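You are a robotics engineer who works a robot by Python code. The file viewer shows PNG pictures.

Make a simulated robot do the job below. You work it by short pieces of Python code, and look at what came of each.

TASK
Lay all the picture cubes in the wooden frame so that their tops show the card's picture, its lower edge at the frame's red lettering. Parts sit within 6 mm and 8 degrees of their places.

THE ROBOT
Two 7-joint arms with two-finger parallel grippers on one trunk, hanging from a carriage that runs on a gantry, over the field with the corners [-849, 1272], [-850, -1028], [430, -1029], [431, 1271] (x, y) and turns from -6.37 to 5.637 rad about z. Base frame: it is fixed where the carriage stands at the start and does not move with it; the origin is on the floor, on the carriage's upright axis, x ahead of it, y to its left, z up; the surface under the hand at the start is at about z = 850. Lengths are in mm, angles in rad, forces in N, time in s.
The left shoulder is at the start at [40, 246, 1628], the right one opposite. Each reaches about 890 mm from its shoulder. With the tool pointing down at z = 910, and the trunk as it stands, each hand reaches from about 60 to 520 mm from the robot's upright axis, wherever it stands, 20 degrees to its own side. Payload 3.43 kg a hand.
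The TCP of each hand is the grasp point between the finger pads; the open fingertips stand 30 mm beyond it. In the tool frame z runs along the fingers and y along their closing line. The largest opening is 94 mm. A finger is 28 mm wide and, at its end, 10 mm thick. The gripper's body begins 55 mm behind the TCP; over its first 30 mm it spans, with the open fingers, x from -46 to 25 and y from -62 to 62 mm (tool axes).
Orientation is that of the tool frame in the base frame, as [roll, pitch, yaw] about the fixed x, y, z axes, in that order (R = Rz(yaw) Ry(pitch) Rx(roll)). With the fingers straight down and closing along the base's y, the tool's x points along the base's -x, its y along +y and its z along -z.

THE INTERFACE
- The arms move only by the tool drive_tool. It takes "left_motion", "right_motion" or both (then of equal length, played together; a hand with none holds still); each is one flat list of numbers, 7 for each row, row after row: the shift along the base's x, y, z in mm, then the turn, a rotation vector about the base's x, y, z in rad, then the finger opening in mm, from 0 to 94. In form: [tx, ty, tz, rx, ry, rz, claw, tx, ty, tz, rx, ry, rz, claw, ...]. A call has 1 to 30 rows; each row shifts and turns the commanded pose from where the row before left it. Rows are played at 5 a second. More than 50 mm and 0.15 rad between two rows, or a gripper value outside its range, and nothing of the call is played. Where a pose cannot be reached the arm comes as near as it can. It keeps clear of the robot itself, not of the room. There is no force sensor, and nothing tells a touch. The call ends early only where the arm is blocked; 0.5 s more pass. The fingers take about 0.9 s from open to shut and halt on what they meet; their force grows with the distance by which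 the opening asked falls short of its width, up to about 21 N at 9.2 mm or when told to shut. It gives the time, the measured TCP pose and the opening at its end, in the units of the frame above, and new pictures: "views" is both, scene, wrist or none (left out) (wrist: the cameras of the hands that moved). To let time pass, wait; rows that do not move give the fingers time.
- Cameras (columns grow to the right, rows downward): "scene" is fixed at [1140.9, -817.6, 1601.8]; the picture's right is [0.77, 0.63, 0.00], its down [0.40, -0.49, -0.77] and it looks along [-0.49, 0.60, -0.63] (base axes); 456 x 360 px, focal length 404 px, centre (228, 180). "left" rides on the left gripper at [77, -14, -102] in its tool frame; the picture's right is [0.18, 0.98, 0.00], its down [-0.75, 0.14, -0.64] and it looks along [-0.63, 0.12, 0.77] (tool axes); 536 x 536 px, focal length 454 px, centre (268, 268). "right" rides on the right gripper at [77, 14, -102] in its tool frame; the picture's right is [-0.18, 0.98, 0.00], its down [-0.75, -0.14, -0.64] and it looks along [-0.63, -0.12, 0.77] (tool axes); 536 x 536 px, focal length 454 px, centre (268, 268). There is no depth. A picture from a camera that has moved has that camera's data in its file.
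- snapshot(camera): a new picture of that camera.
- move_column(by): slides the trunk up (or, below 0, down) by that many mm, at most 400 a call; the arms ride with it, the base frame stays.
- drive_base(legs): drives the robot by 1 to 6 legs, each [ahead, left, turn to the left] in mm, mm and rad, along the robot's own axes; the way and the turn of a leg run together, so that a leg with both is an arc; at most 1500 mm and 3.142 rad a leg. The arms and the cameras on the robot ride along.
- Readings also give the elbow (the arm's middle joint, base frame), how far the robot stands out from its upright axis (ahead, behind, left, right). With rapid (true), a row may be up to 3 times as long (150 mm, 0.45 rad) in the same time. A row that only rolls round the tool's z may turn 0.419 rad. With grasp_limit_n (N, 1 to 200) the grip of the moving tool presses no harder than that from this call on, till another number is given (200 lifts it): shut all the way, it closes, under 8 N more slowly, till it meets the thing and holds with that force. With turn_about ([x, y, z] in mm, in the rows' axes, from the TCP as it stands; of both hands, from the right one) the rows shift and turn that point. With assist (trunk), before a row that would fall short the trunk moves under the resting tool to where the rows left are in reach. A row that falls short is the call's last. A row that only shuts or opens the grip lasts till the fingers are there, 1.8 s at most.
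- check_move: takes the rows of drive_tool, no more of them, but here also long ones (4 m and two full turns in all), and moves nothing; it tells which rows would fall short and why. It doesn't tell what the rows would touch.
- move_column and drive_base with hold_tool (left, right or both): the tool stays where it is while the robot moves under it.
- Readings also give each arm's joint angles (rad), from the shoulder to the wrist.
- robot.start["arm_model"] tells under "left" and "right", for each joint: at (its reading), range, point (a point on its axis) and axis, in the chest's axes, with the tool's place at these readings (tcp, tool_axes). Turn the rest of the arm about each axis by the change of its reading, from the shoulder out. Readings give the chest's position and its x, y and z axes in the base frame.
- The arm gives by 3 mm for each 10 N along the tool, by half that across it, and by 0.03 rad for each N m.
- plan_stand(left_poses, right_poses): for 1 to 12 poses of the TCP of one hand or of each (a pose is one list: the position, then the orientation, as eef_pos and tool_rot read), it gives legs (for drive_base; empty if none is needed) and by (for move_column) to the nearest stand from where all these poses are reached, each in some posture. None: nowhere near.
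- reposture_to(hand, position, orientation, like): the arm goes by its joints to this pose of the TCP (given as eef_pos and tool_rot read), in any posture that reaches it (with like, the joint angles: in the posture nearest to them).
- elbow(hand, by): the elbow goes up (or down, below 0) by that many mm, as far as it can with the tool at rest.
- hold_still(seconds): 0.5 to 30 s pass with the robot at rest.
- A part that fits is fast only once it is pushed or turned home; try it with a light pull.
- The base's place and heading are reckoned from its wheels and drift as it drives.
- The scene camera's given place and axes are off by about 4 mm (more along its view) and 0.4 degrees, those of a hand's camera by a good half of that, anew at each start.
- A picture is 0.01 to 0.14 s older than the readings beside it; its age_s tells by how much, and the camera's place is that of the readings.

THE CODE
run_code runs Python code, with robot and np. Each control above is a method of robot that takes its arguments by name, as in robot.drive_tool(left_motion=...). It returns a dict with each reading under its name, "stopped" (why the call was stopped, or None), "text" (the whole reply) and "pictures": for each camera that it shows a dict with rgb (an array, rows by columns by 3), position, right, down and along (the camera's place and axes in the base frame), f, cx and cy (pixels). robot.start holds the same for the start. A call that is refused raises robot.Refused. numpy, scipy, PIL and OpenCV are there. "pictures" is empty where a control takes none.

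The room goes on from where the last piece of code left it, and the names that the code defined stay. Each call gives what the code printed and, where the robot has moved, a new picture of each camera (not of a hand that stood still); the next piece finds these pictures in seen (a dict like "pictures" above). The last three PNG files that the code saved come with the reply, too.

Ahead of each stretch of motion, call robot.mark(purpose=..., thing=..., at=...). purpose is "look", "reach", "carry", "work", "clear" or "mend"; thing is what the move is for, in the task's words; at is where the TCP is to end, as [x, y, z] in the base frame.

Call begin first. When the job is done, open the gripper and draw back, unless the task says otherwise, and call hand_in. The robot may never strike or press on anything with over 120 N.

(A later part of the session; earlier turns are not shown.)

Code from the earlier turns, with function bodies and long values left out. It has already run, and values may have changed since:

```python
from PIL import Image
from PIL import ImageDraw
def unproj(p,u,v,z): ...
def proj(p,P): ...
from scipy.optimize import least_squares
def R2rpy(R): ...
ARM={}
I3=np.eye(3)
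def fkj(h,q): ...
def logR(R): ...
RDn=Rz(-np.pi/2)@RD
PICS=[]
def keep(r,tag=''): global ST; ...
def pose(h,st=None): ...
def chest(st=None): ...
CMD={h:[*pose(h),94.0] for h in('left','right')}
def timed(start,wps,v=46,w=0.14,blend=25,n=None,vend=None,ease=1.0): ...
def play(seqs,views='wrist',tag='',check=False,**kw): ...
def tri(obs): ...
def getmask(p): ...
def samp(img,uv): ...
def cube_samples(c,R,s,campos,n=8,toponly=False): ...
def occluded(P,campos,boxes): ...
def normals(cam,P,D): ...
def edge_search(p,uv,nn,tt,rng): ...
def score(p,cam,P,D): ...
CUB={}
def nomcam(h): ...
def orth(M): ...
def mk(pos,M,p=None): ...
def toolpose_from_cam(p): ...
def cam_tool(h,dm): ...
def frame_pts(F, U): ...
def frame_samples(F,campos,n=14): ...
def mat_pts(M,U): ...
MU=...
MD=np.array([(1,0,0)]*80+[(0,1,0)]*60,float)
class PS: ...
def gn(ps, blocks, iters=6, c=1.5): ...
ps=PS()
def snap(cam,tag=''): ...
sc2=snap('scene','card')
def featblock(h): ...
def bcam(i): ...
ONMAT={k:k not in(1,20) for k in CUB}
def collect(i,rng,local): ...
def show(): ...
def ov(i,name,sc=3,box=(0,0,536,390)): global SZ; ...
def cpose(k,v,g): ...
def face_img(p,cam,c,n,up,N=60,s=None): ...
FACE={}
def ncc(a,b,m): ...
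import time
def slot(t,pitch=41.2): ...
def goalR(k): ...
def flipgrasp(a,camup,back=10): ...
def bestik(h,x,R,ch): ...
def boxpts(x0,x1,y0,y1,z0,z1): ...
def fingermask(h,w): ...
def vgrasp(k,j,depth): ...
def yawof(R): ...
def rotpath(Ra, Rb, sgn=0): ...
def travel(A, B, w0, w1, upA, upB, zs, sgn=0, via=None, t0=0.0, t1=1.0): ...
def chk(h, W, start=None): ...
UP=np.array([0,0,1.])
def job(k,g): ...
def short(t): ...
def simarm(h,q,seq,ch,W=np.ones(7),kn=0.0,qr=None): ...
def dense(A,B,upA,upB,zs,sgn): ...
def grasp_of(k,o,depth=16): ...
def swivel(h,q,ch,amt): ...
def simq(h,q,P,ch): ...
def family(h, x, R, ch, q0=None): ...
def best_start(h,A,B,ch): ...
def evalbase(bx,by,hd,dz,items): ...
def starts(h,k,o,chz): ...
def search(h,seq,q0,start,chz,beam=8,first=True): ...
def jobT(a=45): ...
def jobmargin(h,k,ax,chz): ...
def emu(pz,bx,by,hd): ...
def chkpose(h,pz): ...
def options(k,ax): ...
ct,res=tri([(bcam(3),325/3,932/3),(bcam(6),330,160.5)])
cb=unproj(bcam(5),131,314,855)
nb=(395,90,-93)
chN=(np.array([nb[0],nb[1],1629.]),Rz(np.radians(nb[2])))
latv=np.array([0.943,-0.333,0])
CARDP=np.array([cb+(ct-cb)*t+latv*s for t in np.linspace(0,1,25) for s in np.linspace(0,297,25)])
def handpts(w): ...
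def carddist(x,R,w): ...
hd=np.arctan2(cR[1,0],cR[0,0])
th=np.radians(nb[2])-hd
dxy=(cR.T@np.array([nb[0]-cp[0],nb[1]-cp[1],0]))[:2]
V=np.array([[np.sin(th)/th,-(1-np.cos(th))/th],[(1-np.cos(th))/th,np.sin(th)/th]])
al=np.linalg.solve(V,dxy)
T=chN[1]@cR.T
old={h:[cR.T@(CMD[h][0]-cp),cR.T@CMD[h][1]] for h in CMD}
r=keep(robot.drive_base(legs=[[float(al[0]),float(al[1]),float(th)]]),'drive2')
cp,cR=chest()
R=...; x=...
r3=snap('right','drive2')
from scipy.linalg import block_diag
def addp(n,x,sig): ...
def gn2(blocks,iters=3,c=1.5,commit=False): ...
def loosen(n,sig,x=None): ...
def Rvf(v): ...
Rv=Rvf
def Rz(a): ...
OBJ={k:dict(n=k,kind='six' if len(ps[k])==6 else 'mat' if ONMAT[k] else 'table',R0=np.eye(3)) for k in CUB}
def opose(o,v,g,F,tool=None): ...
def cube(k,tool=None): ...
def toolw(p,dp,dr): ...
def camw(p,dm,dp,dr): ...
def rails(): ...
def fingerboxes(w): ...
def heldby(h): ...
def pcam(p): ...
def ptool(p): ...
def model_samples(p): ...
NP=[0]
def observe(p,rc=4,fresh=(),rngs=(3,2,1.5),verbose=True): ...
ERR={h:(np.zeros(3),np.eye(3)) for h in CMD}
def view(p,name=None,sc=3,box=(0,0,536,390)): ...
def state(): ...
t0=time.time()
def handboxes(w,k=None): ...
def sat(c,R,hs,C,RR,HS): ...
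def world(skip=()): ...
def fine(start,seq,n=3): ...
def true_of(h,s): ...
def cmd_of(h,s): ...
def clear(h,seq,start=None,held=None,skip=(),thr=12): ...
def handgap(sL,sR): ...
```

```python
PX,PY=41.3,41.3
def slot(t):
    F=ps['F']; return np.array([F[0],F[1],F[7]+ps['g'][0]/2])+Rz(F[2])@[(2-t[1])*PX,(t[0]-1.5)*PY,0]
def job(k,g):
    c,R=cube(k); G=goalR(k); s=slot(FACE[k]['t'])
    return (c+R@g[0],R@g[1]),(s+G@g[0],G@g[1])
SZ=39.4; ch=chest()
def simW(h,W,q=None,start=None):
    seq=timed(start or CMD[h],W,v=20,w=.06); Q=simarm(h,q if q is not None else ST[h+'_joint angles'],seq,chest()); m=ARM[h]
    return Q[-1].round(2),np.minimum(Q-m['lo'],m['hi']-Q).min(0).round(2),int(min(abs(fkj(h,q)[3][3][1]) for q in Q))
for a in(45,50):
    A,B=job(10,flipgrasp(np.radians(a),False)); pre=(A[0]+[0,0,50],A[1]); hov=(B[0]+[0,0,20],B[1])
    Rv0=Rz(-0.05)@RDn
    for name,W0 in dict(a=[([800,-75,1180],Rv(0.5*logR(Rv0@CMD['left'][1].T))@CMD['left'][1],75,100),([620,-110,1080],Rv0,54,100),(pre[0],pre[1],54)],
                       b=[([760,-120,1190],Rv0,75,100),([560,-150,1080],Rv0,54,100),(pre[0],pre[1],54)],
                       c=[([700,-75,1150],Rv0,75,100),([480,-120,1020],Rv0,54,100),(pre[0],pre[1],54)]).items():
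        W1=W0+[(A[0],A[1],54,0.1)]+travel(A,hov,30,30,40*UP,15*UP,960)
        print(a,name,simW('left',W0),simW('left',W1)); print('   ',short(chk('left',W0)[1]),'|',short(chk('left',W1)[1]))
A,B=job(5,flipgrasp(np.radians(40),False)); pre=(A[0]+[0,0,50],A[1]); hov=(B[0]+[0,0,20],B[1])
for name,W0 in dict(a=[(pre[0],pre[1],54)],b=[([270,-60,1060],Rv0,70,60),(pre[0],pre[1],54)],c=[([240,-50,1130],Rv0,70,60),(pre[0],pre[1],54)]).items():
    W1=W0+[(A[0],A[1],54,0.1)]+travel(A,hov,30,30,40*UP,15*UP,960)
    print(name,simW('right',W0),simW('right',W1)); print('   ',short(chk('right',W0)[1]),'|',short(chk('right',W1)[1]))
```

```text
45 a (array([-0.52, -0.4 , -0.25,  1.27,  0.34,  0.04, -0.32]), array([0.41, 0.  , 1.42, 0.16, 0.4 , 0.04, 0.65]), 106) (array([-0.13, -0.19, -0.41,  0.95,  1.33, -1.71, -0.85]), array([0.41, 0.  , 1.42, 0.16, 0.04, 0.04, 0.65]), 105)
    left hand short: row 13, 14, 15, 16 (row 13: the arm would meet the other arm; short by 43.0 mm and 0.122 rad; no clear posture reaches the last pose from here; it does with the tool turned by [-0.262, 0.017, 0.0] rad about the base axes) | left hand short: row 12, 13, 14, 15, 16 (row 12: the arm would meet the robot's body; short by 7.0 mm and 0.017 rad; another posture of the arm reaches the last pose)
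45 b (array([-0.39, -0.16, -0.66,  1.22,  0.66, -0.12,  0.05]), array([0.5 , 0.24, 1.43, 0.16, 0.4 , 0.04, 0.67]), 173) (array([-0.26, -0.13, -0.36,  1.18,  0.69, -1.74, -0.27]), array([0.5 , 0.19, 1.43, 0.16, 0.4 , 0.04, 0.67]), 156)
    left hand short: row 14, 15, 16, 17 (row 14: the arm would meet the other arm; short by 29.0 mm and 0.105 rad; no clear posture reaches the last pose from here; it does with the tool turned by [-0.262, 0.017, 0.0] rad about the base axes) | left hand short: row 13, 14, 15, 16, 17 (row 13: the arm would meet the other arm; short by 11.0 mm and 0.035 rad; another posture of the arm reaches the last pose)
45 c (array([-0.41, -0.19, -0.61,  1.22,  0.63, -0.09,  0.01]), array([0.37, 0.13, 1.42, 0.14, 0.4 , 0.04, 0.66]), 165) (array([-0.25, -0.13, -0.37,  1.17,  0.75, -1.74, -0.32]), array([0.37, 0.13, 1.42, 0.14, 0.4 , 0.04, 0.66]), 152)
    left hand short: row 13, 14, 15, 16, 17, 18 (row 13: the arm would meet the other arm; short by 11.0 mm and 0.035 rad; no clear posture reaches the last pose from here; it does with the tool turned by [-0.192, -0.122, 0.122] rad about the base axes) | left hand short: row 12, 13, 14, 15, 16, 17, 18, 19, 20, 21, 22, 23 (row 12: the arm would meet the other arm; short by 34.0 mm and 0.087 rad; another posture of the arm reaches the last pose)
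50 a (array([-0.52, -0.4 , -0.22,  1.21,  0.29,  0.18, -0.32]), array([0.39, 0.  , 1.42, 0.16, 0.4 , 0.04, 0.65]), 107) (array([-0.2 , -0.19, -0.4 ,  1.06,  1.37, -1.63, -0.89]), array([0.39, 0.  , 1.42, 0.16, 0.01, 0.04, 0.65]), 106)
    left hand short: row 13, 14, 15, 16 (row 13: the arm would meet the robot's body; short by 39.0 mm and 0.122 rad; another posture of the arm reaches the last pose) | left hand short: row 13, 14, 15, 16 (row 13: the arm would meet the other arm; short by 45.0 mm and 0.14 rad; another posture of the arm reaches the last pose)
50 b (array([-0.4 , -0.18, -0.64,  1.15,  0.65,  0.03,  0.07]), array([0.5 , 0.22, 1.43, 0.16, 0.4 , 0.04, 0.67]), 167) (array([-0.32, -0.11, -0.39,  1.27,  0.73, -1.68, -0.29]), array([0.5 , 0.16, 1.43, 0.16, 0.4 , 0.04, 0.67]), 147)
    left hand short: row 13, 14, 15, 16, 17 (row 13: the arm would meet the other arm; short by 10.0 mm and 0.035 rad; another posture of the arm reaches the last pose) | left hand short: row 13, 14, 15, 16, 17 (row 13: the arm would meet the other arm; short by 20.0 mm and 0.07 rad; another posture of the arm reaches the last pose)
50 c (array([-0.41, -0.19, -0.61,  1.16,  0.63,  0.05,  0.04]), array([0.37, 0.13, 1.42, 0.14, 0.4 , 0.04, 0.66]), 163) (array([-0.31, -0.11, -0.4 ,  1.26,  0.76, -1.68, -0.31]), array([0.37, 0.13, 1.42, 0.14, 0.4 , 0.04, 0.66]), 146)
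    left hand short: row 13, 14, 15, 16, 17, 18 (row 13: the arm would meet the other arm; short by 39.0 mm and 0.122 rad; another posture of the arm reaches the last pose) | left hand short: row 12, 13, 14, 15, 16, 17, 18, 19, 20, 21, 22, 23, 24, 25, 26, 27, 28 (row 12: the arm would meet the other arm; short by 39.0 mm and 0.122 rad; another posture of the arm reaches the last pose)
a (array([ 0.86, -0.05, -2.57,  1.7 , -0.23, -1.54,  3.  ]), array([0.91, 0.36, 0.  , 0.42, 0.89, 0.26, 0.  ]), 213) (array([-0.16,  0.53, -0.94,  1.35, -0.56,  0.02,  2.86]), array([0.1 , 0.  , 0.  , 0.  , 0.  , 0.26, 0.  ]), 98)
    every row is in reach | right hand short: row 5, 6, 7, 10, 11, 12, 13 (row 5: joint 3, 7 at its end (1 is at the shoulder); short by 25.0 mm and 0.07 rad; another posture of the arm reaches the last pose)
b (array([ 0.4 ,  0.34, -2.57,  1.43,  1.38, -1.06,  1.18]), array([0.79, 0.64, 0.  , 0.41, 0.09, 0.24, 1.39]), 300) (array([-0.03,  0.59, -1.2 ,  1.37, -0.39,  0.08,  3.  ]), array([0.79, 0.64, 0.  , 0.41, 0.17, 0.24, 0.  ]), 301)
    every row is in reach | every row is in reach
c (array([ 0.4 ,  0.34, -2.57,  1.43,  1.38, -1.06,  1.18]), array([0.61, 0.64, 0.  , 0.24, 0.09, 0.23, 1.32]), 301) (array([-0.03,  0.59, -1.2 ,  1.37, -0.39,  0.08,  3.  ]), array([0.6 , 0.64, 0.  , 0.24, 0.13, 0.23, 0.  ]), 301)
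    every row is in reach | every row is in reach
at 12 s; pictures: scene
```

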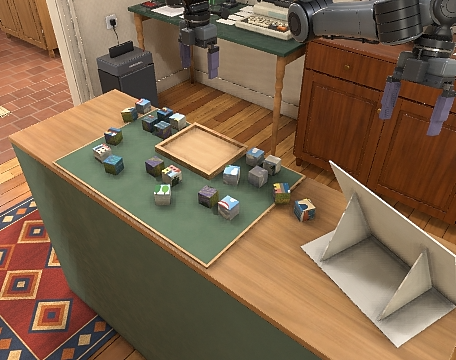

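```python
def jointpath(h,q1,w):
    cp,cR=chest(); q0=np.array(ST[h+'_joint angles']); out=[]
    for t in np.linspace(0,1,13)[1:]:
        x,R,_,pts=fkj(h,q0+(np.array(q1)-q0)*t); out.append((cp+cR@x,cR@R,w))
    return out
A,B=job(5,flipgrasp(np.radians(40),False)); rs=best_start('right',A,B,ch)
for m,q1,q2,d in rs[:6]:
    qp=simarm('right',q1,[(A[0]+[0,0,z],A[1]) for z in(20,40,65)],ch)[-1]; jp=jointpath('right',qp,94)
    print(round(m,2),qp.round(2),q2.round(2),round(d,2),[s[0].round().tolist() for s in jp[1::2]],clear('right',jp,thr=40))
```

```text
0.45 [-0.68  0.39 -0.81  1.64  0.67 -0.21  0.28] [-0.35  0.2  -0.3   1.15 -0.93 -0.24  2.37] -1.63 [[424.0, -29.0, 1111.0], [428.0, -28.0, 1073.0], [411.0, -34.0, 1036.0], [372.0, -41.0, 1003.0], [314.0, -43.0, 981.0], [244.0, -36.0, 976.0]] {('tip', 5): (38.0, 10.0), ('tip', 3): (38.8, 11.0)}
0.39 [-0.58  0.46 -0.97  1.63  0.78 -0.27  0.37] [-0.31  0.29 -0.47  1.18 -0.84 -0.14  2.49] -1.63 [[423.0, -27.0, 1110.0], [425.0, -22.0, 1070.0], [408.0, -26.0, 1032.0], [369.0, -33.0, 999.0], [312.0, -38.0, 978.0], [244.0, -36.0, 976.0]] {('tip', 5): (36.5, 10.0), ('tip', 6): (39.8, 9.3), ('tip', 3): (38.0, 11.0)}
0.38 [-0.76  0.31 -0.66  1.65  0.56 -0.16  0.19] [-0.37  0.11 -0.14  1.13 -1.   -0.35  2.26] -1.63 [[427.0, -33.0, 1114.0], [432.0, -35.0, 1077.0], [417.0, -43.0, 1041.0], [377.0, -50.0, 1008.0], [317.0, -49.0, 984.0], [244.0, -36.0, 976.0]] {('tip', 5): (39.9, 10.7), ('tip', 3): (39.9, 11.0)}
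0.31 [-0.82  0.21 -0.51  1.66  0.44 -0.12  0.09] [-0.39  0.02  0.02  1.11 -1.06 -0.46  2.15] -1.63 [[430.0, -37.0, 1116.0], [438.0, -42.0, 1082.0], [423.0, -54.0, 1047.0], [382.0, -61.0, 1013.0], [320.0, -57.0, 987.0], [244.0, -36.0, 976.0]] {}
0.28 [-0.48  0.52 -1.13  1.61  0.87 -0.33  0.46] [-0.26  0.37 -0.64  1.2  -0.74 -0.05  2.61] -1.63 [[422.0, -24.0, 1109.0], [424.0, -17.0, 1068.0], [406.0, -19.0, 1029.0], [367.0, -26.0, 996.0], [311.0, -33.0, 977.0], [244.0, -36.0, 976.0]] {('tip', 6): (36.1, 10.0), ('tip', 5): (35.6, 10.0), ('tip', 3): (37.4, 11.0)}
0.23 [-0.88  0.1  -0.38  1.67  0.31 -0.09 -0.02] [-0.39 -0.07  0.18  1.09 -1.11 -0.58  2.04] -1.63 [[433.0, -42.0, 1119.0], [444.0, -51.0, 1088.0], [429.0, -66.0, 1054.0], [388.0, -73.0, 1020.0], [324.0, -65.0, 991.0], [244.0, -36.0, 976.0]] {}
at 12 s; pictures: none, as the robot has not moved
```

```python
def repost(h,pz,like,tag=''):
    r=keep(robot.reposture_to(hand=h,position=[float(v) for v in pz[0]],orientation=[float(v) for v in R2rpy(pz[1])],like=[float(v) for v in like]),tag)
    CMD[h][:2]=[np.array(pz[0],float),pz[1]]; x,R=pose(h); ERR[h]=(np.array([*ps['drift2'][:2],0]),np.eye(3))
    print(r['stopped'],f"t={ST['time']}",x,(x-pz[0]).round(1),logR(R@pz[1].T).round(3),np.round(ST[h+'_joint angles'],2),ST['chest position']); return r
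m,q1,q2,d=rs[0]; qp=simarm('right',q1,[(A[0]+[0,0,z],A[1]) for z in(20,40,65)],ch)[-1]
robot.mark(purpose='reach',thing='picture cube with the big arch',at=[float(v) for v in A[0]+[0,0,65]])
r=repost('right',(A[0]+[1.1,0,65],A[1]),qp,'pre5'); print(r['text'])
p=snap('right','pre5'); observe(p); state(); view(p,'a.png')
for a in(45,50):
    A,B=job(10,flipgrasp(np.radians(a),False)); pre=(A[0]+[0,0,50],A[1]); hov=(B[0]+[0,0,20],B[1])
    for name,W0 in dict(b=[([760,-120,1190],Rv0,75,100),([560,-150,1080],Rv0,54,100),(pre[0],pre[1],54)],
                       c=[([700,-75,1150],Rv0,75,100),([480,-120,1020],Rv0,54,100),(pre[0],pre[1],54)],
                       d=[([760,-150,1200],Rv0,75,100),([560,-210,1100],Rv0,54,100),(pre[0],pre[1],54)]).items():
        W1=W0+[(A[0],A[1],54,0.1)]+travel(A,hov,30,30,40*UP,15*UP,960)
        print(a,name,simW('left',W0),simW('left',W1)); print('   ',short(chk('left',W0)[1]),'|',short(chk('left',W1)[1]))
```

```text
None t=15.2 [245.4 -37.4 976.9] [ 0.  -1.3  0.5] [-0.001  0.     0.001] [-0.69  0.38 -0.79  1.64  0.66 -0.2   0.27] [395.0, 90.2, 1628.2]
time: 15.2
left_eef_pos: [983.2, -62.7, 1213.5]
left_tool_rot: [2.997, 0.246, 1.272]
left_width: 94.0
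left_joint angles: [-0.15, -0.003, 1.171, 2.03, 1.063, -1.976, -2.375]
left_elbow: [669.6, 76.7, 1292.7]
right_eef_pos: [245.4, -37.4, 976.9]
right_tool_rot: [-3.141, 0.699, 1.634]
right_width: 94.2
right_joint angles: [-0.688, 0.38, -0.787, 1.639, 0.656, -0.202, 0.269]
right_elbow: [53.8, 254.1, 1363.2]
trunk travel left (down, up): [-781.0, 0.0]
robot x, y, heading: [392.5, 89.2, -1.622]
stands out: [269.0, 230.0, 657.0, 433.0]
chest position: [395.0, 90.2, 1628.2]
chest axes: [[-0.0504, -0.9987, 0.0], [0.9987, -0.0504, 0.0001], [0.0, 0.0, 1.0]]
right seen {3: (59, 0.29), 5: (43, 0.33), 7: (33, 0.35), 8: (33, 0.45), 9: (45, 0.2), 10: (21, 0.21), 11: (7, 0.25), 'F': (55, 0.15), 'M': (18, 0.11)}
  pose corr [ 0.457 -0.016  0.826 -0.     0.    -0.002] sd [0.642 0.698 0.622] true-cmd [ 0.21 -1.22  1.38] [-0.0012  0.0017 -0.0012]
right [-0.4838, -1.8873, 1.2039, 0.0002, 0.0011, 0.0042]
left [-2.1404, -1.123, 3.4318, -0.0059, 0.0035, 0.0037]
drift2 [-0.4611, -0.201, -0.001]
g [39.357, 859.655, 851.469]
F [410.655, -52.641, -0.0, 206.465, 165.313, 11.639, 880.718, 869.888]
45 b (array([-0.39, -0.17, -0.65,  1.21,  0.65, -0.11,  0.05]), array([0.5 , 0.23, 1.43, 0.16, 0.4 , 0.04, 0.67]), 171) (array([-0.25, -0.13, -0.36,  1.17,  0.69, -1.73, -0.28]), array([0.5 , 0.18, 1.43, 0.16, 0.4 , 0.04, 0.67]), 154)
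    every row is in reach | every row is in reach
45 c (array([-0.41, -0.19, -0.6 ,  1.21,  0.62, -0.08,  0.01]), array([0.37, 0.13, 1.42, 0.15, 0.4 , 0.04, 0.65]), 163) (array([-0.24, -0.13, -0.37,  1.15,  0.75, -1.73, -0.33]), array([0.37, 0.13, 1.42, 0.15, 0.4 , 0.04, 0.65]), 149)
    every row is in reach | every row is in reach
45 d (array([-0.36, -0.13, -0.72,  1.2 ,  0.7 , -0.14,  0.11]), array([0.58, 0.27, 1.43, 0.18, 0.4 , 0.04, 0.67]), 181) (array([-0.27, -0.13, -0.34,  1.19,  0.59, -1.73, -0.2 ]), array([0.58, 0.22, 1.43, 0.18, 0.4 , 0.04, 0.67]), 164)
    left hand short: row 7, 8 (row 7: the arm would meet the robot's body; short by 17.0 mm and 0.017 rad; another posture of the arm reaches the last pose) | left hand short: row 7 (row 7: the arm would meet the robot's body; short by 23.0 mm and 0.017 rad; another posture of the arm reaches the last pose)
50 b (array([-0.39, -0.19, -0.63,  1.14,  0.64,  0.04,  0.07]), array([0.5 , 0.22, 1.43, 0.16, 0.4 , 0.04, 0.67]), 165) (array([-0.31, -0.12, -0.38,  1.26,  0.73, -1.67, -0.29]), array([0.5 , 0.15, 1.43, 0.16, 0.4 , 0.04, 0.67]), 145)
    every row is in reach | every row is in reach
50 c (array([-0.41, -0.2 , -0.59,  1.15,  0.62,  0.06,  0.04]), array([0.37, 0.13, 1.42, 0.15, 0.4 , 0.04, 0.65]), 161) (array([-0.31, -0.12, -0.39,  1.25,  0.77, -1.67, -0.32]), array([0.37, 0.13, 1.42, 0.15, 0.4 , 0.04, 0.65]), 144)
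    every row is in reach | every row is in reach
50 d (array([-0.37, -0.15, -0.7 ,  1.13,  0.7 ,  0.  ,  0.13]), array([0.58, 0.25, 1.43, 0.18, 0.4 , 0.04, 0.67]), 175) (array([-0.32, -0.11, -0.37,  1.28,  0.63, -1.68, -0.2 ]), array([0.58, 0.18, 1.43, 0.18, 0.4 , 0.04, 0.67]), 154)
    left hand short: row 7 (row 7: the arm would meet the robot's body; short by 23.0 mm and 0.017 rad; another posture of the arm reaches the last pose) | left hand short: row 7 (row 7: the arm would meet the robot's body; short by 23.0 mm and 0.017 rad; another posture of the arm reaches the last pose)
at 15 s; pictures: scene, right, a.png
```

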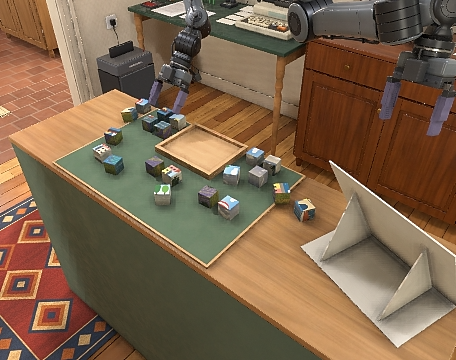

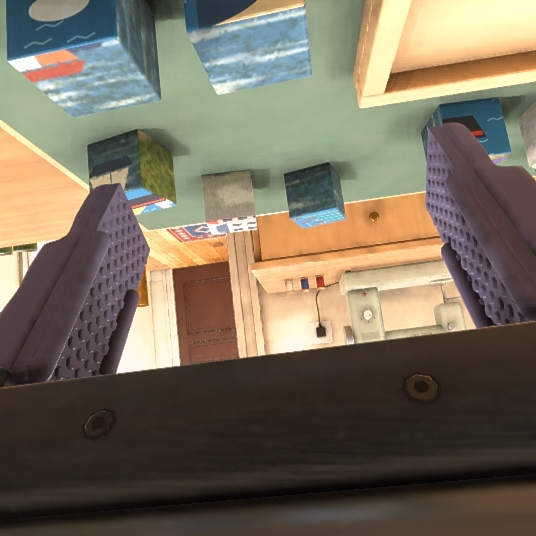

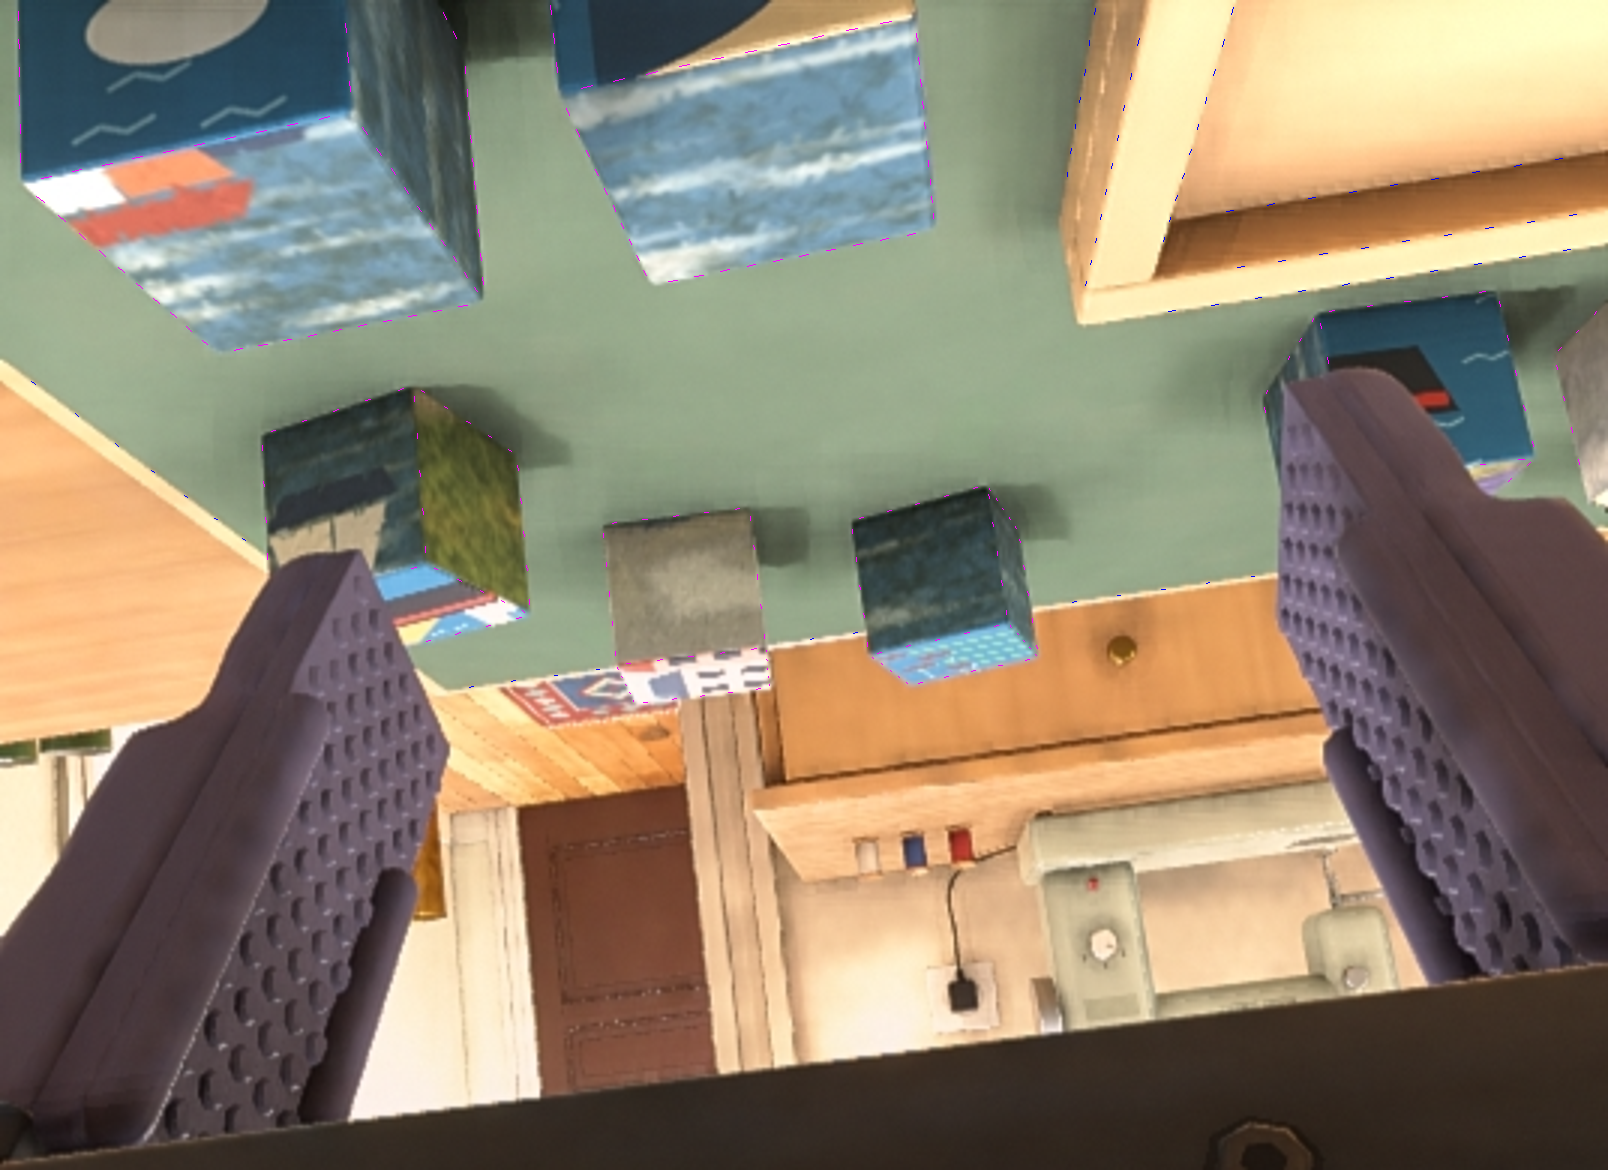

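```python
G10=flipgrasp(np.radians(45),False); A,B=job(10,G10); pre=(A[0]+[0,0,48],A[1])
W0=[([760,-120,1190],Rv0,75,100),([560,-150,1080],Rv0,54,100),(pre[0],pre[1],54)]
sq=timed(CMD['left'],W0); print(clear('left',sq,thr=30),handgap(sq,[CMD['right']]))
r=play({'left':sq},check=True)
if 'every row' in r['text']:
    robot.mark(purpose='reach',thing="picture cube with the boat's stern",at=[float(v) for v in pre[0]])
    r=play({'left':sq},tag='pre10'); p=PICS[-1]; observe(p); state(); view(p,'a.png')
```

```text
{('tip', 10): (25.3, 17.0), ('tip', 11): (25.3, 17.0)} (32, 'wrist', 'body', 17.0)
17 rows: every row is in reach
  !! ["left joints allow a turn about the tool's z of: [6.109, 0.0]"]
 t=19.1 left n=17 pos [ 379.4 -187.7  958.8] err [2.1 1.6 3.2] [0.002 0.    0.002] w 53.9 q [-0.38 -0.14 -0.69  1.21  0.68 -0.13  0.08]
left seen {9: (35, 0.24), 10: (8, 0.74), 11: (50, 0.46), 12: (28, 0.33), 'M': (12, 0.05)}
  pose corr [ 0.844 -0.15   0.319 -0.003  0.002 -0.002] sd [0.561 0.584 0.553] true-cmd [ 2.39 -0.13  3.23] [ 0.0018  0.0023 -0.0011]
right [-0.7206, -2.0107, 1.559, -0.0, 0.001, 0.0039]
left [-2.3182, -0.9574, 3.7816, -0.0051, 0.0028, 0.0038]
drift2 [0.0554, -0.3246, -0.0018]
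g [39.335, 859.44, 851.244]
F [410.586, -52.927, -0.0, 206.445, 165.304, 11.64, 880.484, 869.659]
at 19 s; pictures: scene, left, a.png
```

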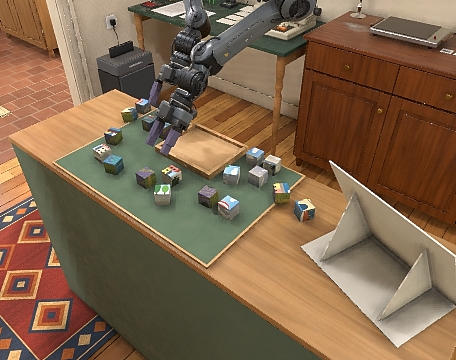

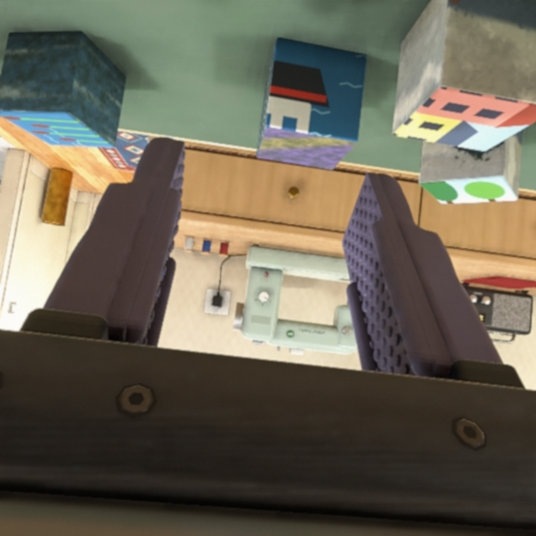

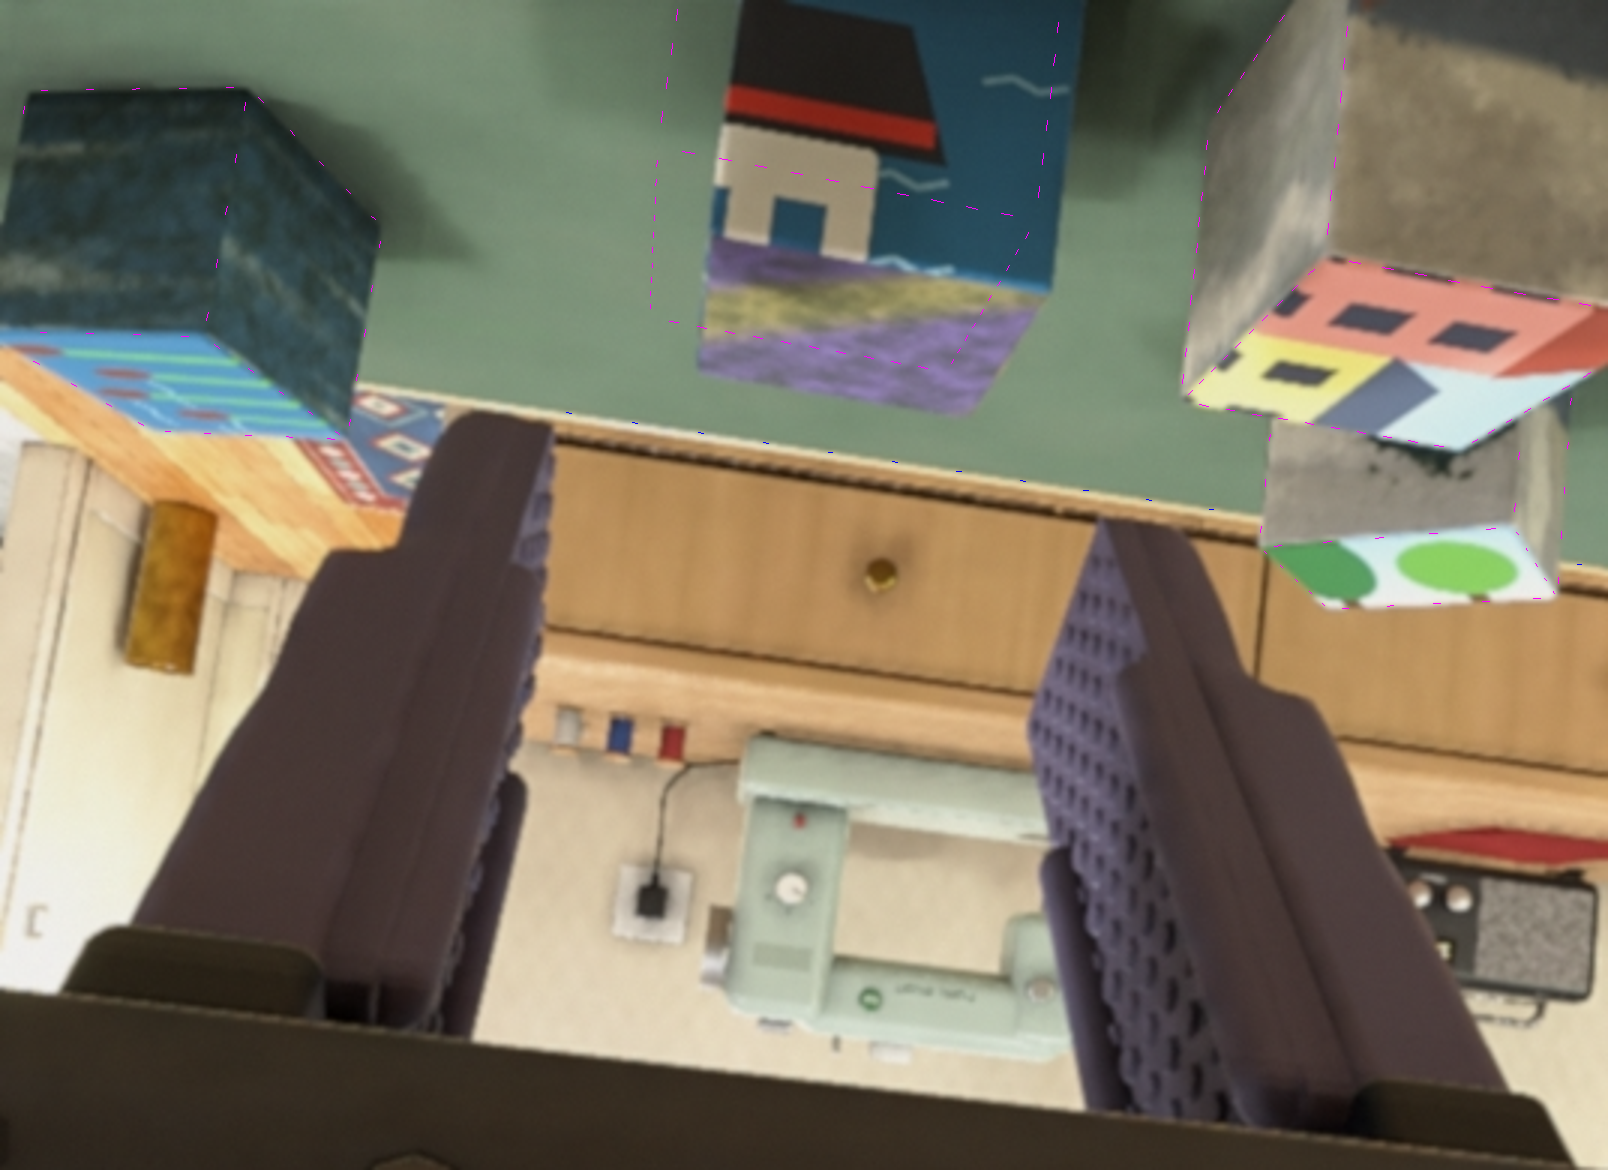

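```python
p1=snap('left','pre10b'); s3=snap('scene','pre10b'); p2=snap('left','pre10c')
print(np.abs(p1['rgb'].astype(int)-seen['left']['rgb']).mean(),np.abs(p1['rgb'].astype(int)-p2['rgb']).mean())
old10=ps[10].copy(); cam=pcam(p)
cu=np.array([(277,37),(367,55),(358,141),(263,126),(334,168),(256,157)],float); U2=np.array([(-1,1,-1),(1,1,-1),(1,1,1),(-1,1,1),(1,-1,1),(-1,-1,1)])*0.5*39.4
s=least_squares(lambda v:(proj(cam,np.array([v[0],v[1],ps['g'][1]+19.7])+U2@Rz(v[2]).T)-cu).ravel(),old10); print(old10,s.x,s.fun.round(1))
loosen(10,[3,5,.05],s.x); observe(p2); print(ps[10]); view(p2,'a.png')
a=Image.fromarray(sc2['rgb']).crop((80,90,320,230)).resize((960,560),Image.LANCZOS); b=Image.fromarray(s3['rgb']).crop((80,90,320,230)).resize((960,560),Image.LANCZOS)
c=Image.new('RGB',(960,1120)); c.paste(a,(0,0)); c.paste(b,(0,560)); c.save('b.png')
```

```text
2.9622665589960646 5.1274457934209545
[ 375.56691778 -217.79364321   -0.06063117] [ 393.26919538 -268.20775519   -0.03698131] [-0.4 -0.3 -0.4 -1.3 -1.1  0.3  1.8 -0.2 -0.6  1.5  0.7  0.2]
left seen {9: (34, 0.3), 10: (65, 0.24), 11: (54, 0.51), 12: (27, 0.44), 'M': (7, 0.07)}
  pose corr [ 1.049  0.344 -0.138 -0.002  0.001 -0.002] sd [0.48  0.495 0.473] true-cmd [2.72 0.22 2.83] [ 0.0028  0.0018 -0.0015]
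[ 393.55570197 -267.11133455   -0.05255137]
at 19 s; pictures: a.png, b.png
```

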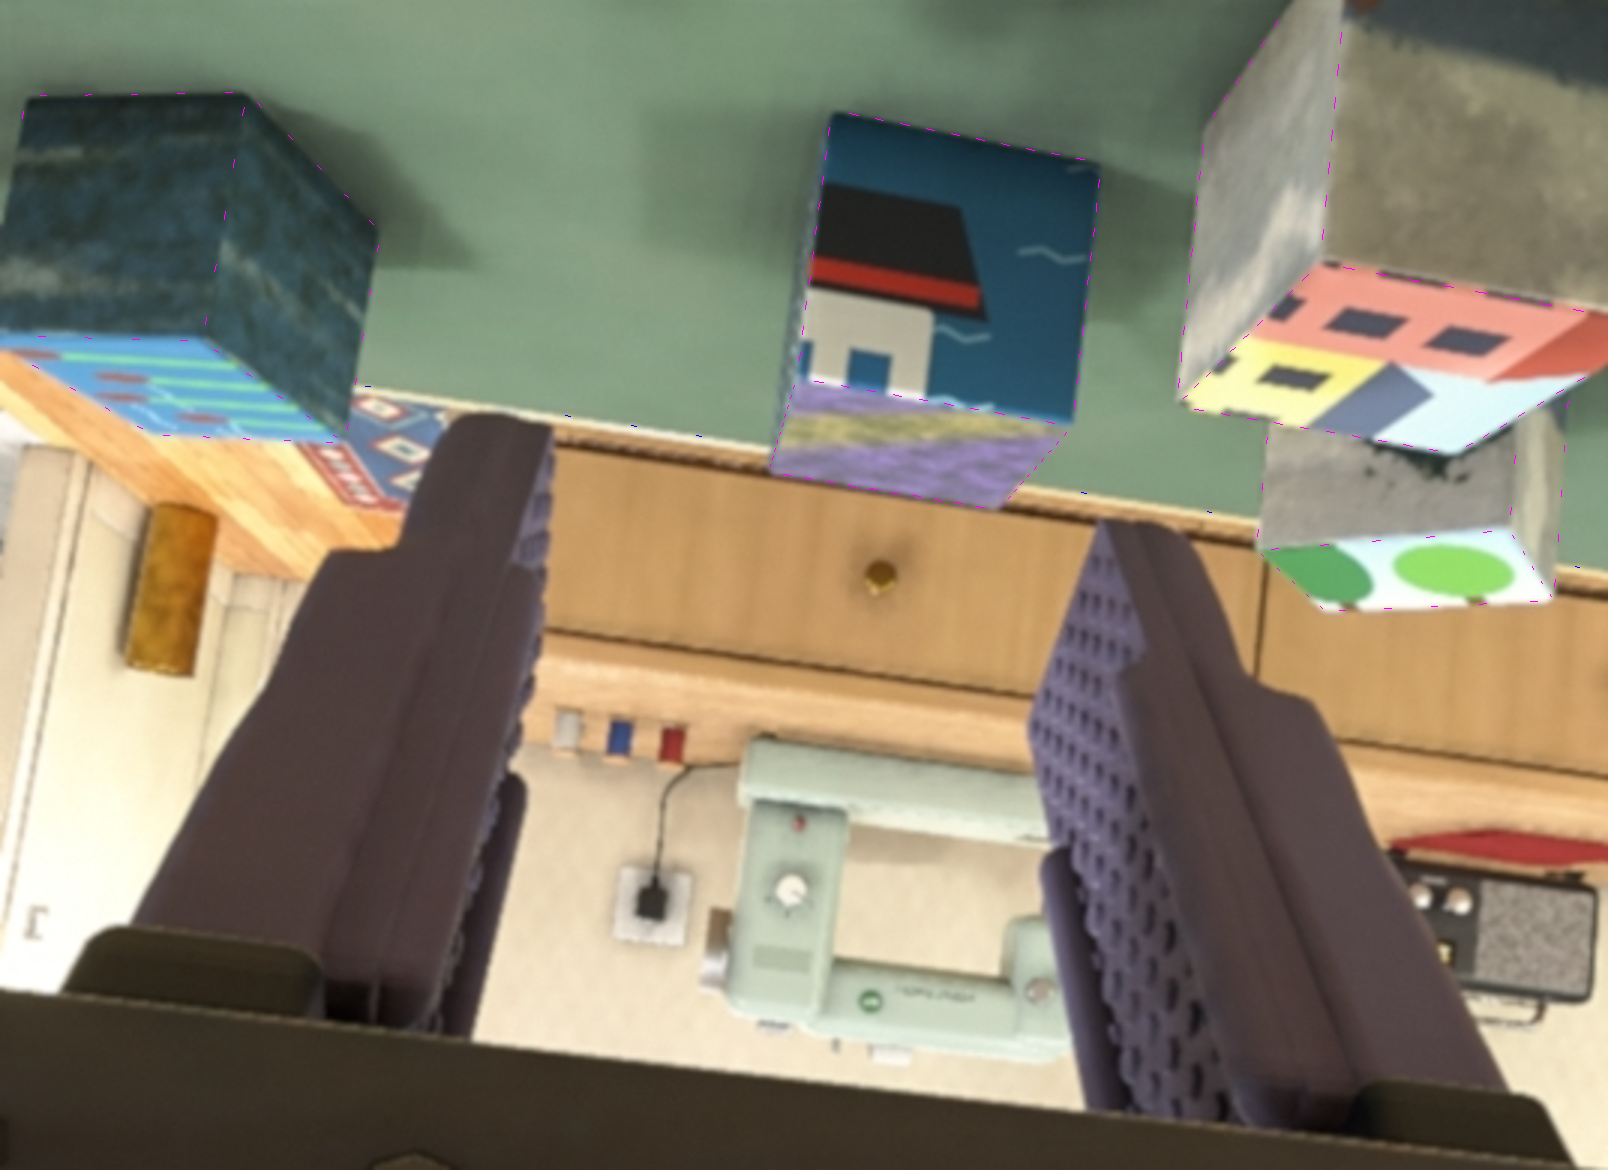

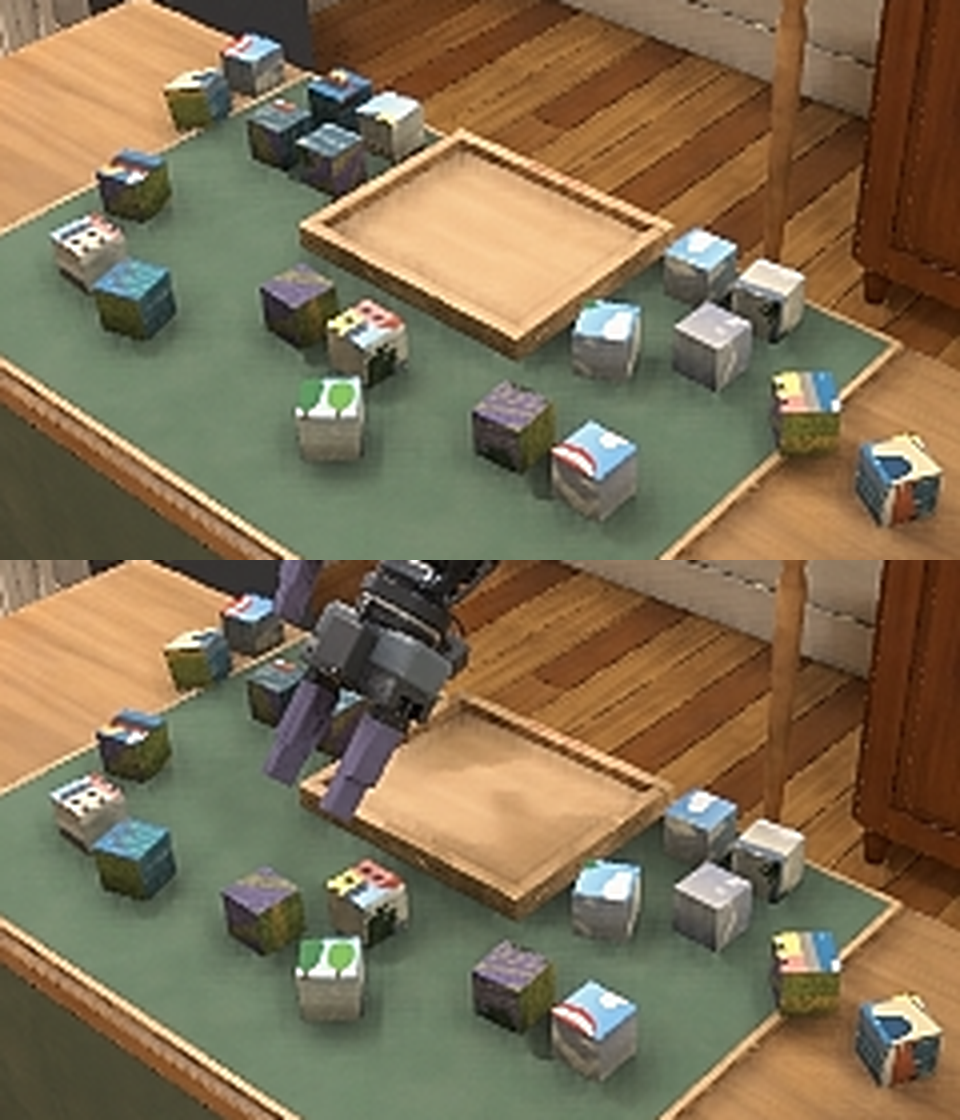

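```python
A,B=job(10,G10); print('at 10:',clear('left',[cmd_of('left',(A[0],A[1],50))],start=cmd_of('left',(A[0],A[1],50)),skip=(10,),thr=8))
GR={13:flipgrasp(np.radians(45),False)}
A,B=job(13,GR[13]); pre=cmd_of('left',(A[0]+[0,0,45],A[1],54)); hov=(B[0]+[0,0,20],B[1])
W0=[((CMD['left'][0]+pre[0])/2+[0,0,12],None,54,100),pre]
sq=timed(CMD['left'],W0); print(clear('left',sq,thr=30))
W1=W0+[(A[0],A[1],54,0.1)]+travel(A,hov,30,30,40*UP,15*UP,960)
print(simW('left',W1),short(chk('left',W1)[1]))
print('at 13:',clear('left',[cmd_of('left',(A[0],A[1],54))],start=pre,skip=(13,),thr=20))
r=play({'left':sq},check=True)
def look(h,tag,fresh=(),name='a.png',**k):
    p=snap(h,tag); observe(p,fresh=fresh,**k)
    if name: view(p,name)
    return p
if 'every row' in r['text']:
    robot.mark(purpose='reach',thing="picture cube with the quay and cream house",at=[float(v) for v in pre[0]])
    r=play({'left':sq},tag='pre13',views=None); time.sleep(1.0); p=look('left','pre13'); state()
```

```text
at 10: {('tip', 11): (-5.7, 0.3), ('finger', 11): (-8.9, 0.3)}
{('tip', 11): (28.7, 0.3), ('tip', 13): (22.3, 6.0), ('tip', 14): (22.3, 6.0)}
(array([-0.19, -0.15, -0.22,  1.15,  0.22, -1.76,  0.09]), array([0.61, 0.26, 1.89, 0.84, 0.8 , 0.22, 2.65]), 184) every row is in reach
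at 13: {('tip', 14): (10.9, 1.0), ('finger', 14): (6.3, 1.0), ('cam', 17): (11.4, 1.0), ('tip', 'mat'): (16.6, 1.0), ('cam', 15): (14.6, 1.0), ('cam', 'rail1'): (18.4, 1.0)}
6 rows: every row is in reach
  !! ["left joints allow a turn about the tool's z of: [4.712, -1.571]"]
 t=20.9 left n=6 pos [ 583.4 -188.9  952.5] err [2.7 1.1 2.8] [-0.005 -0.001 -0.001] w 53.9 q [-0.53  0.19 -0.48  1.48  0.5  -0.19  0.3 ]
left seen {12: (55, 0.36), 13: (44, 0.48), 14: (63, 0.51), 'M': (5, 0.66)}
  pose corr [ 0.547 -0.515  0.253  0.001  0.002  0.   ] sd [0.487 0.483 0.426] true-cmd [3.04 0.67 3.69] [-0.0029 -0.0011 -0.0034]
right [-0.8761, -2.0813, 1.7029, -0.0001, 0.001, 0.0037]
left [-2.466, -0.8754, 3.9094, -0.0045, 0.0028, 0.0034]
drift2 [0.5665, -0.3131, -0.0019]
g [39.308, 859.464, 851.257]
F [410.57, -53.059, -0.0, 206.392, 165.264, 11.639, 880.487, 869.668]
at 21 s; pictures: scene, left, a.png
```

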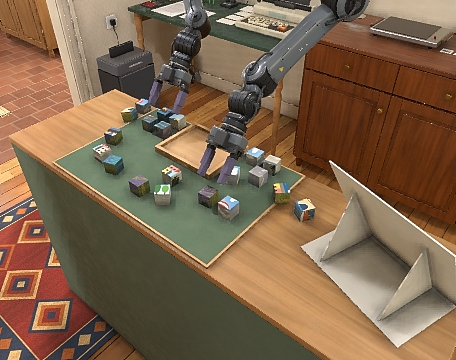

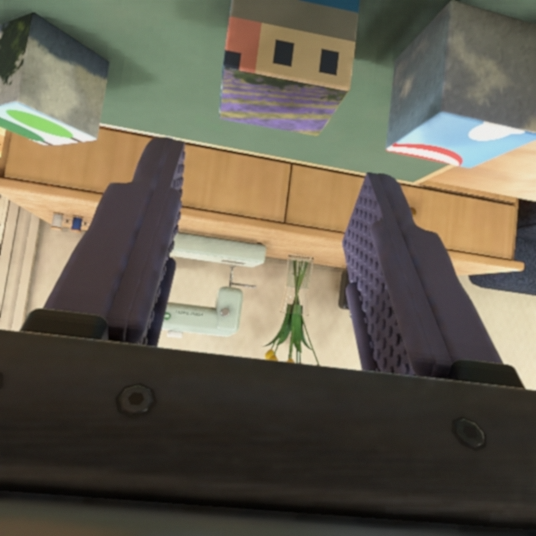

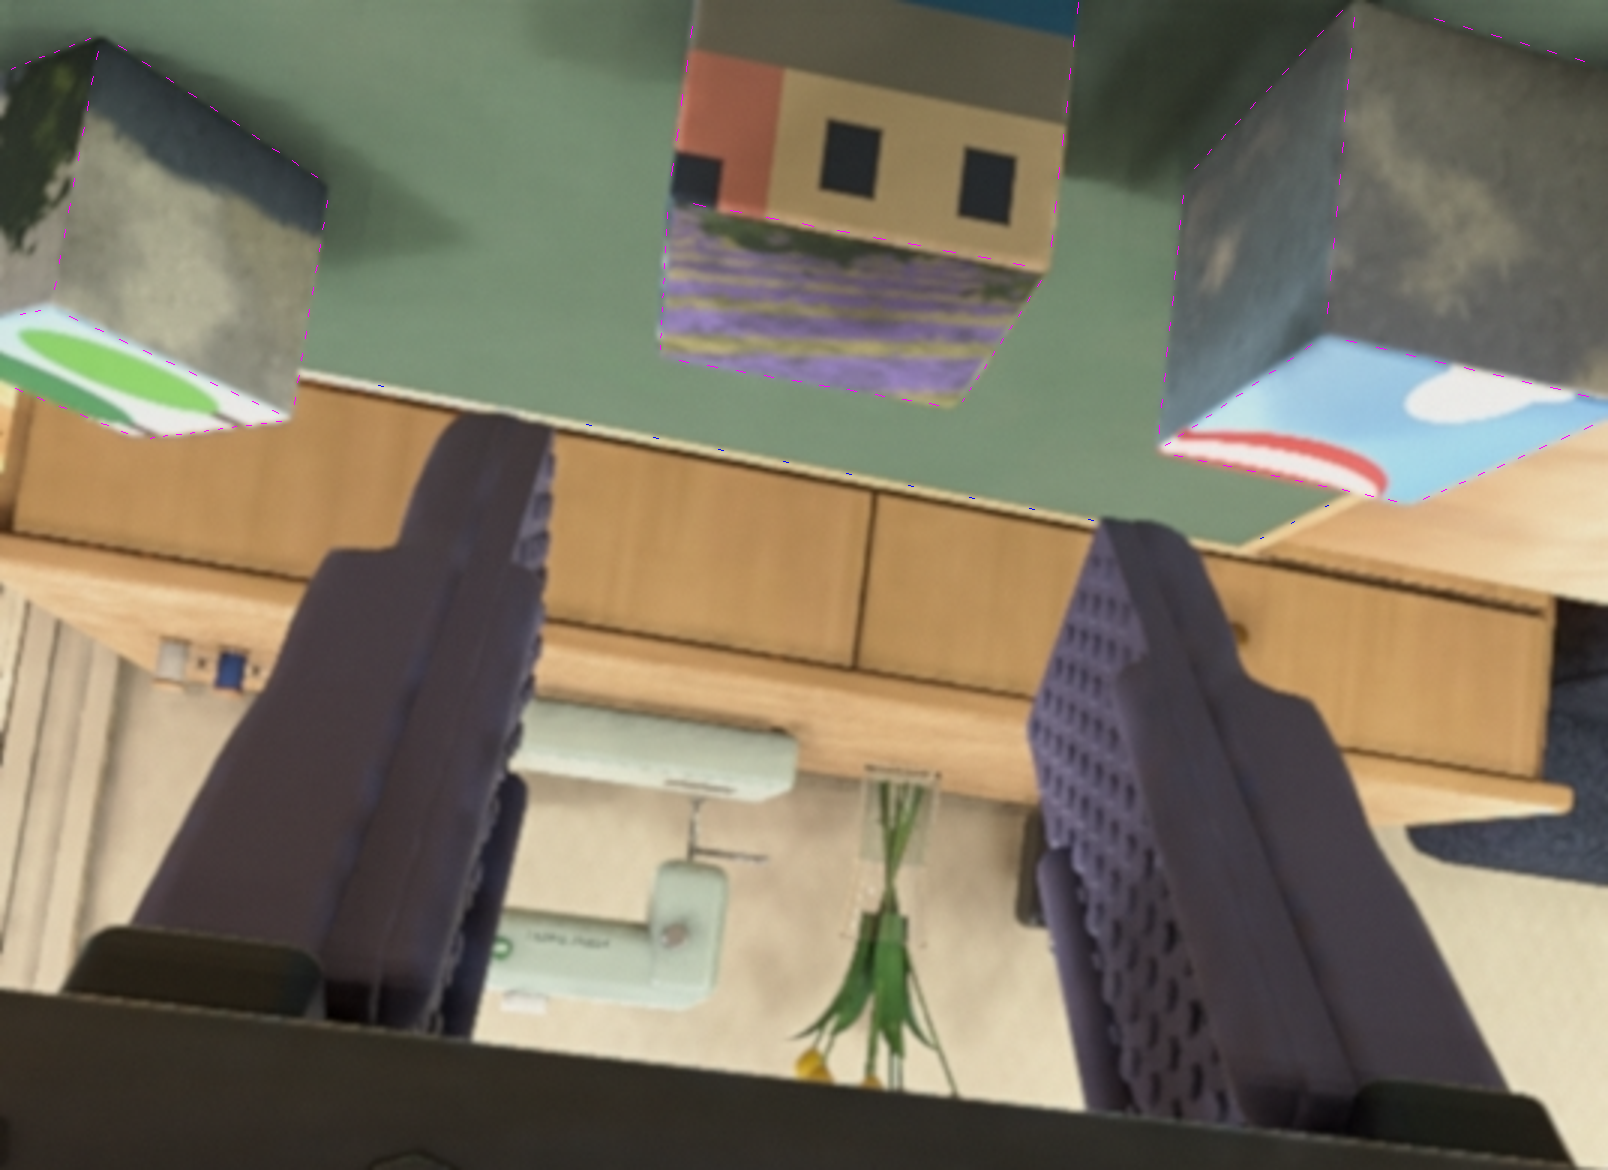

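```python
def still(h,w): return [CMD[h][0],CMD[h][1],w]
def sethold(h,k):
    c,R=cube(k); x,Rt=true_of(h,CMD[h])[:2]; t=Rt.T@(c-x); Rh=Rt.T@R
    # the pads square the cube to the closing line and centre it
    j=np.abs(Rh[1]).argmax(); a=Rh[:,j]*np.sign(Rh[1,j]); Rh=Rv(np.cross(a,[0,1,0]))@Rh; t[1]=0
    n=('h',k,len(ps.x)); addp(n,np.r_[t,0,0,0],[1.5,0.7,1.5,.012,.02,.012]); OBJ[k]=dict(n=n,kind='held',h=h,R0=orth(Rh))
def heldpose(k): o=OBJ[k]; v=ps[o['n']]; return v[:3].copy(),Rv(v[3:])@o['R0']
def toolfor(k,c,R):
    t,Rh=heldpose(k); Rt=R@Rh.T; return c-Rt@t,Rt
A,B=job(13,GR[13]); g=cmd_of('left',(A[0],A[1],52))
sq=timed(CMD['left'],[g],v=20,vend=5); print(len(sq),clear('left',sq,thr=10))
robot.mark(purpose='reach',thing="picture cube with the quay and cream house",at=[float(v) for v in A[0]])
r=play({'left':sq+[[g[0],g[1],28]]},tag='grip13',views=None); time.sleep(.5)
sethold('left',13); p=look('left','grip13',fresh=(13,)); state()
```

```text
5 {('tip', 13): (6.3, 5.0), ('finger', 13): (6.3, 5.0), ('finger', 14): (7.3, 5.0)}
  !! ["left joints allow a turn about the tool's z of: [5.061, -1.571]"]
 t=22.6 left n=6 pos [ 580.8 -190.7  905.9] err [ 0.5 -0.2  2.2] [-0.001 -0.006  0.004] w 39.3 q [-0.43  0.13 -0.46  1.25  0.48 -0.09  0.35]
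left seen {12: (47, 0.33), 13: (36, 0.2), 14: (31, 0.29), 15: (16, 0.13)}
  pose corr [ 0.802  0.221 -0.205 -0.001  0.     0.001] sd [0.425 0.428 0.385] true-cmd [ 2.09 -1.32  3.02] [-0.0017 -0.0039  0.0016]
  held 13 [-0.589 -0.028 39.891  0.003 -0.003 -0.014] sd [0.579 0.143 0.79  0.005 0.002 0.003]
right [-0.8689, -2.077, 1.7365, -0.0, 0.0009, 0.0038]
left [-2.4426, -0.8623, 3.9423, -0.0045, 0.0027, 0.0035]
drift2 [0.6764, -0.2244, -0.0016]
g [39.302, 859.531, 851.322]
F [410.576, -53.014, -0.0, 206.342, 165.222, 11.636, 880.55, 869.734]
at 23 s; pictures: scene, left, a.png
```

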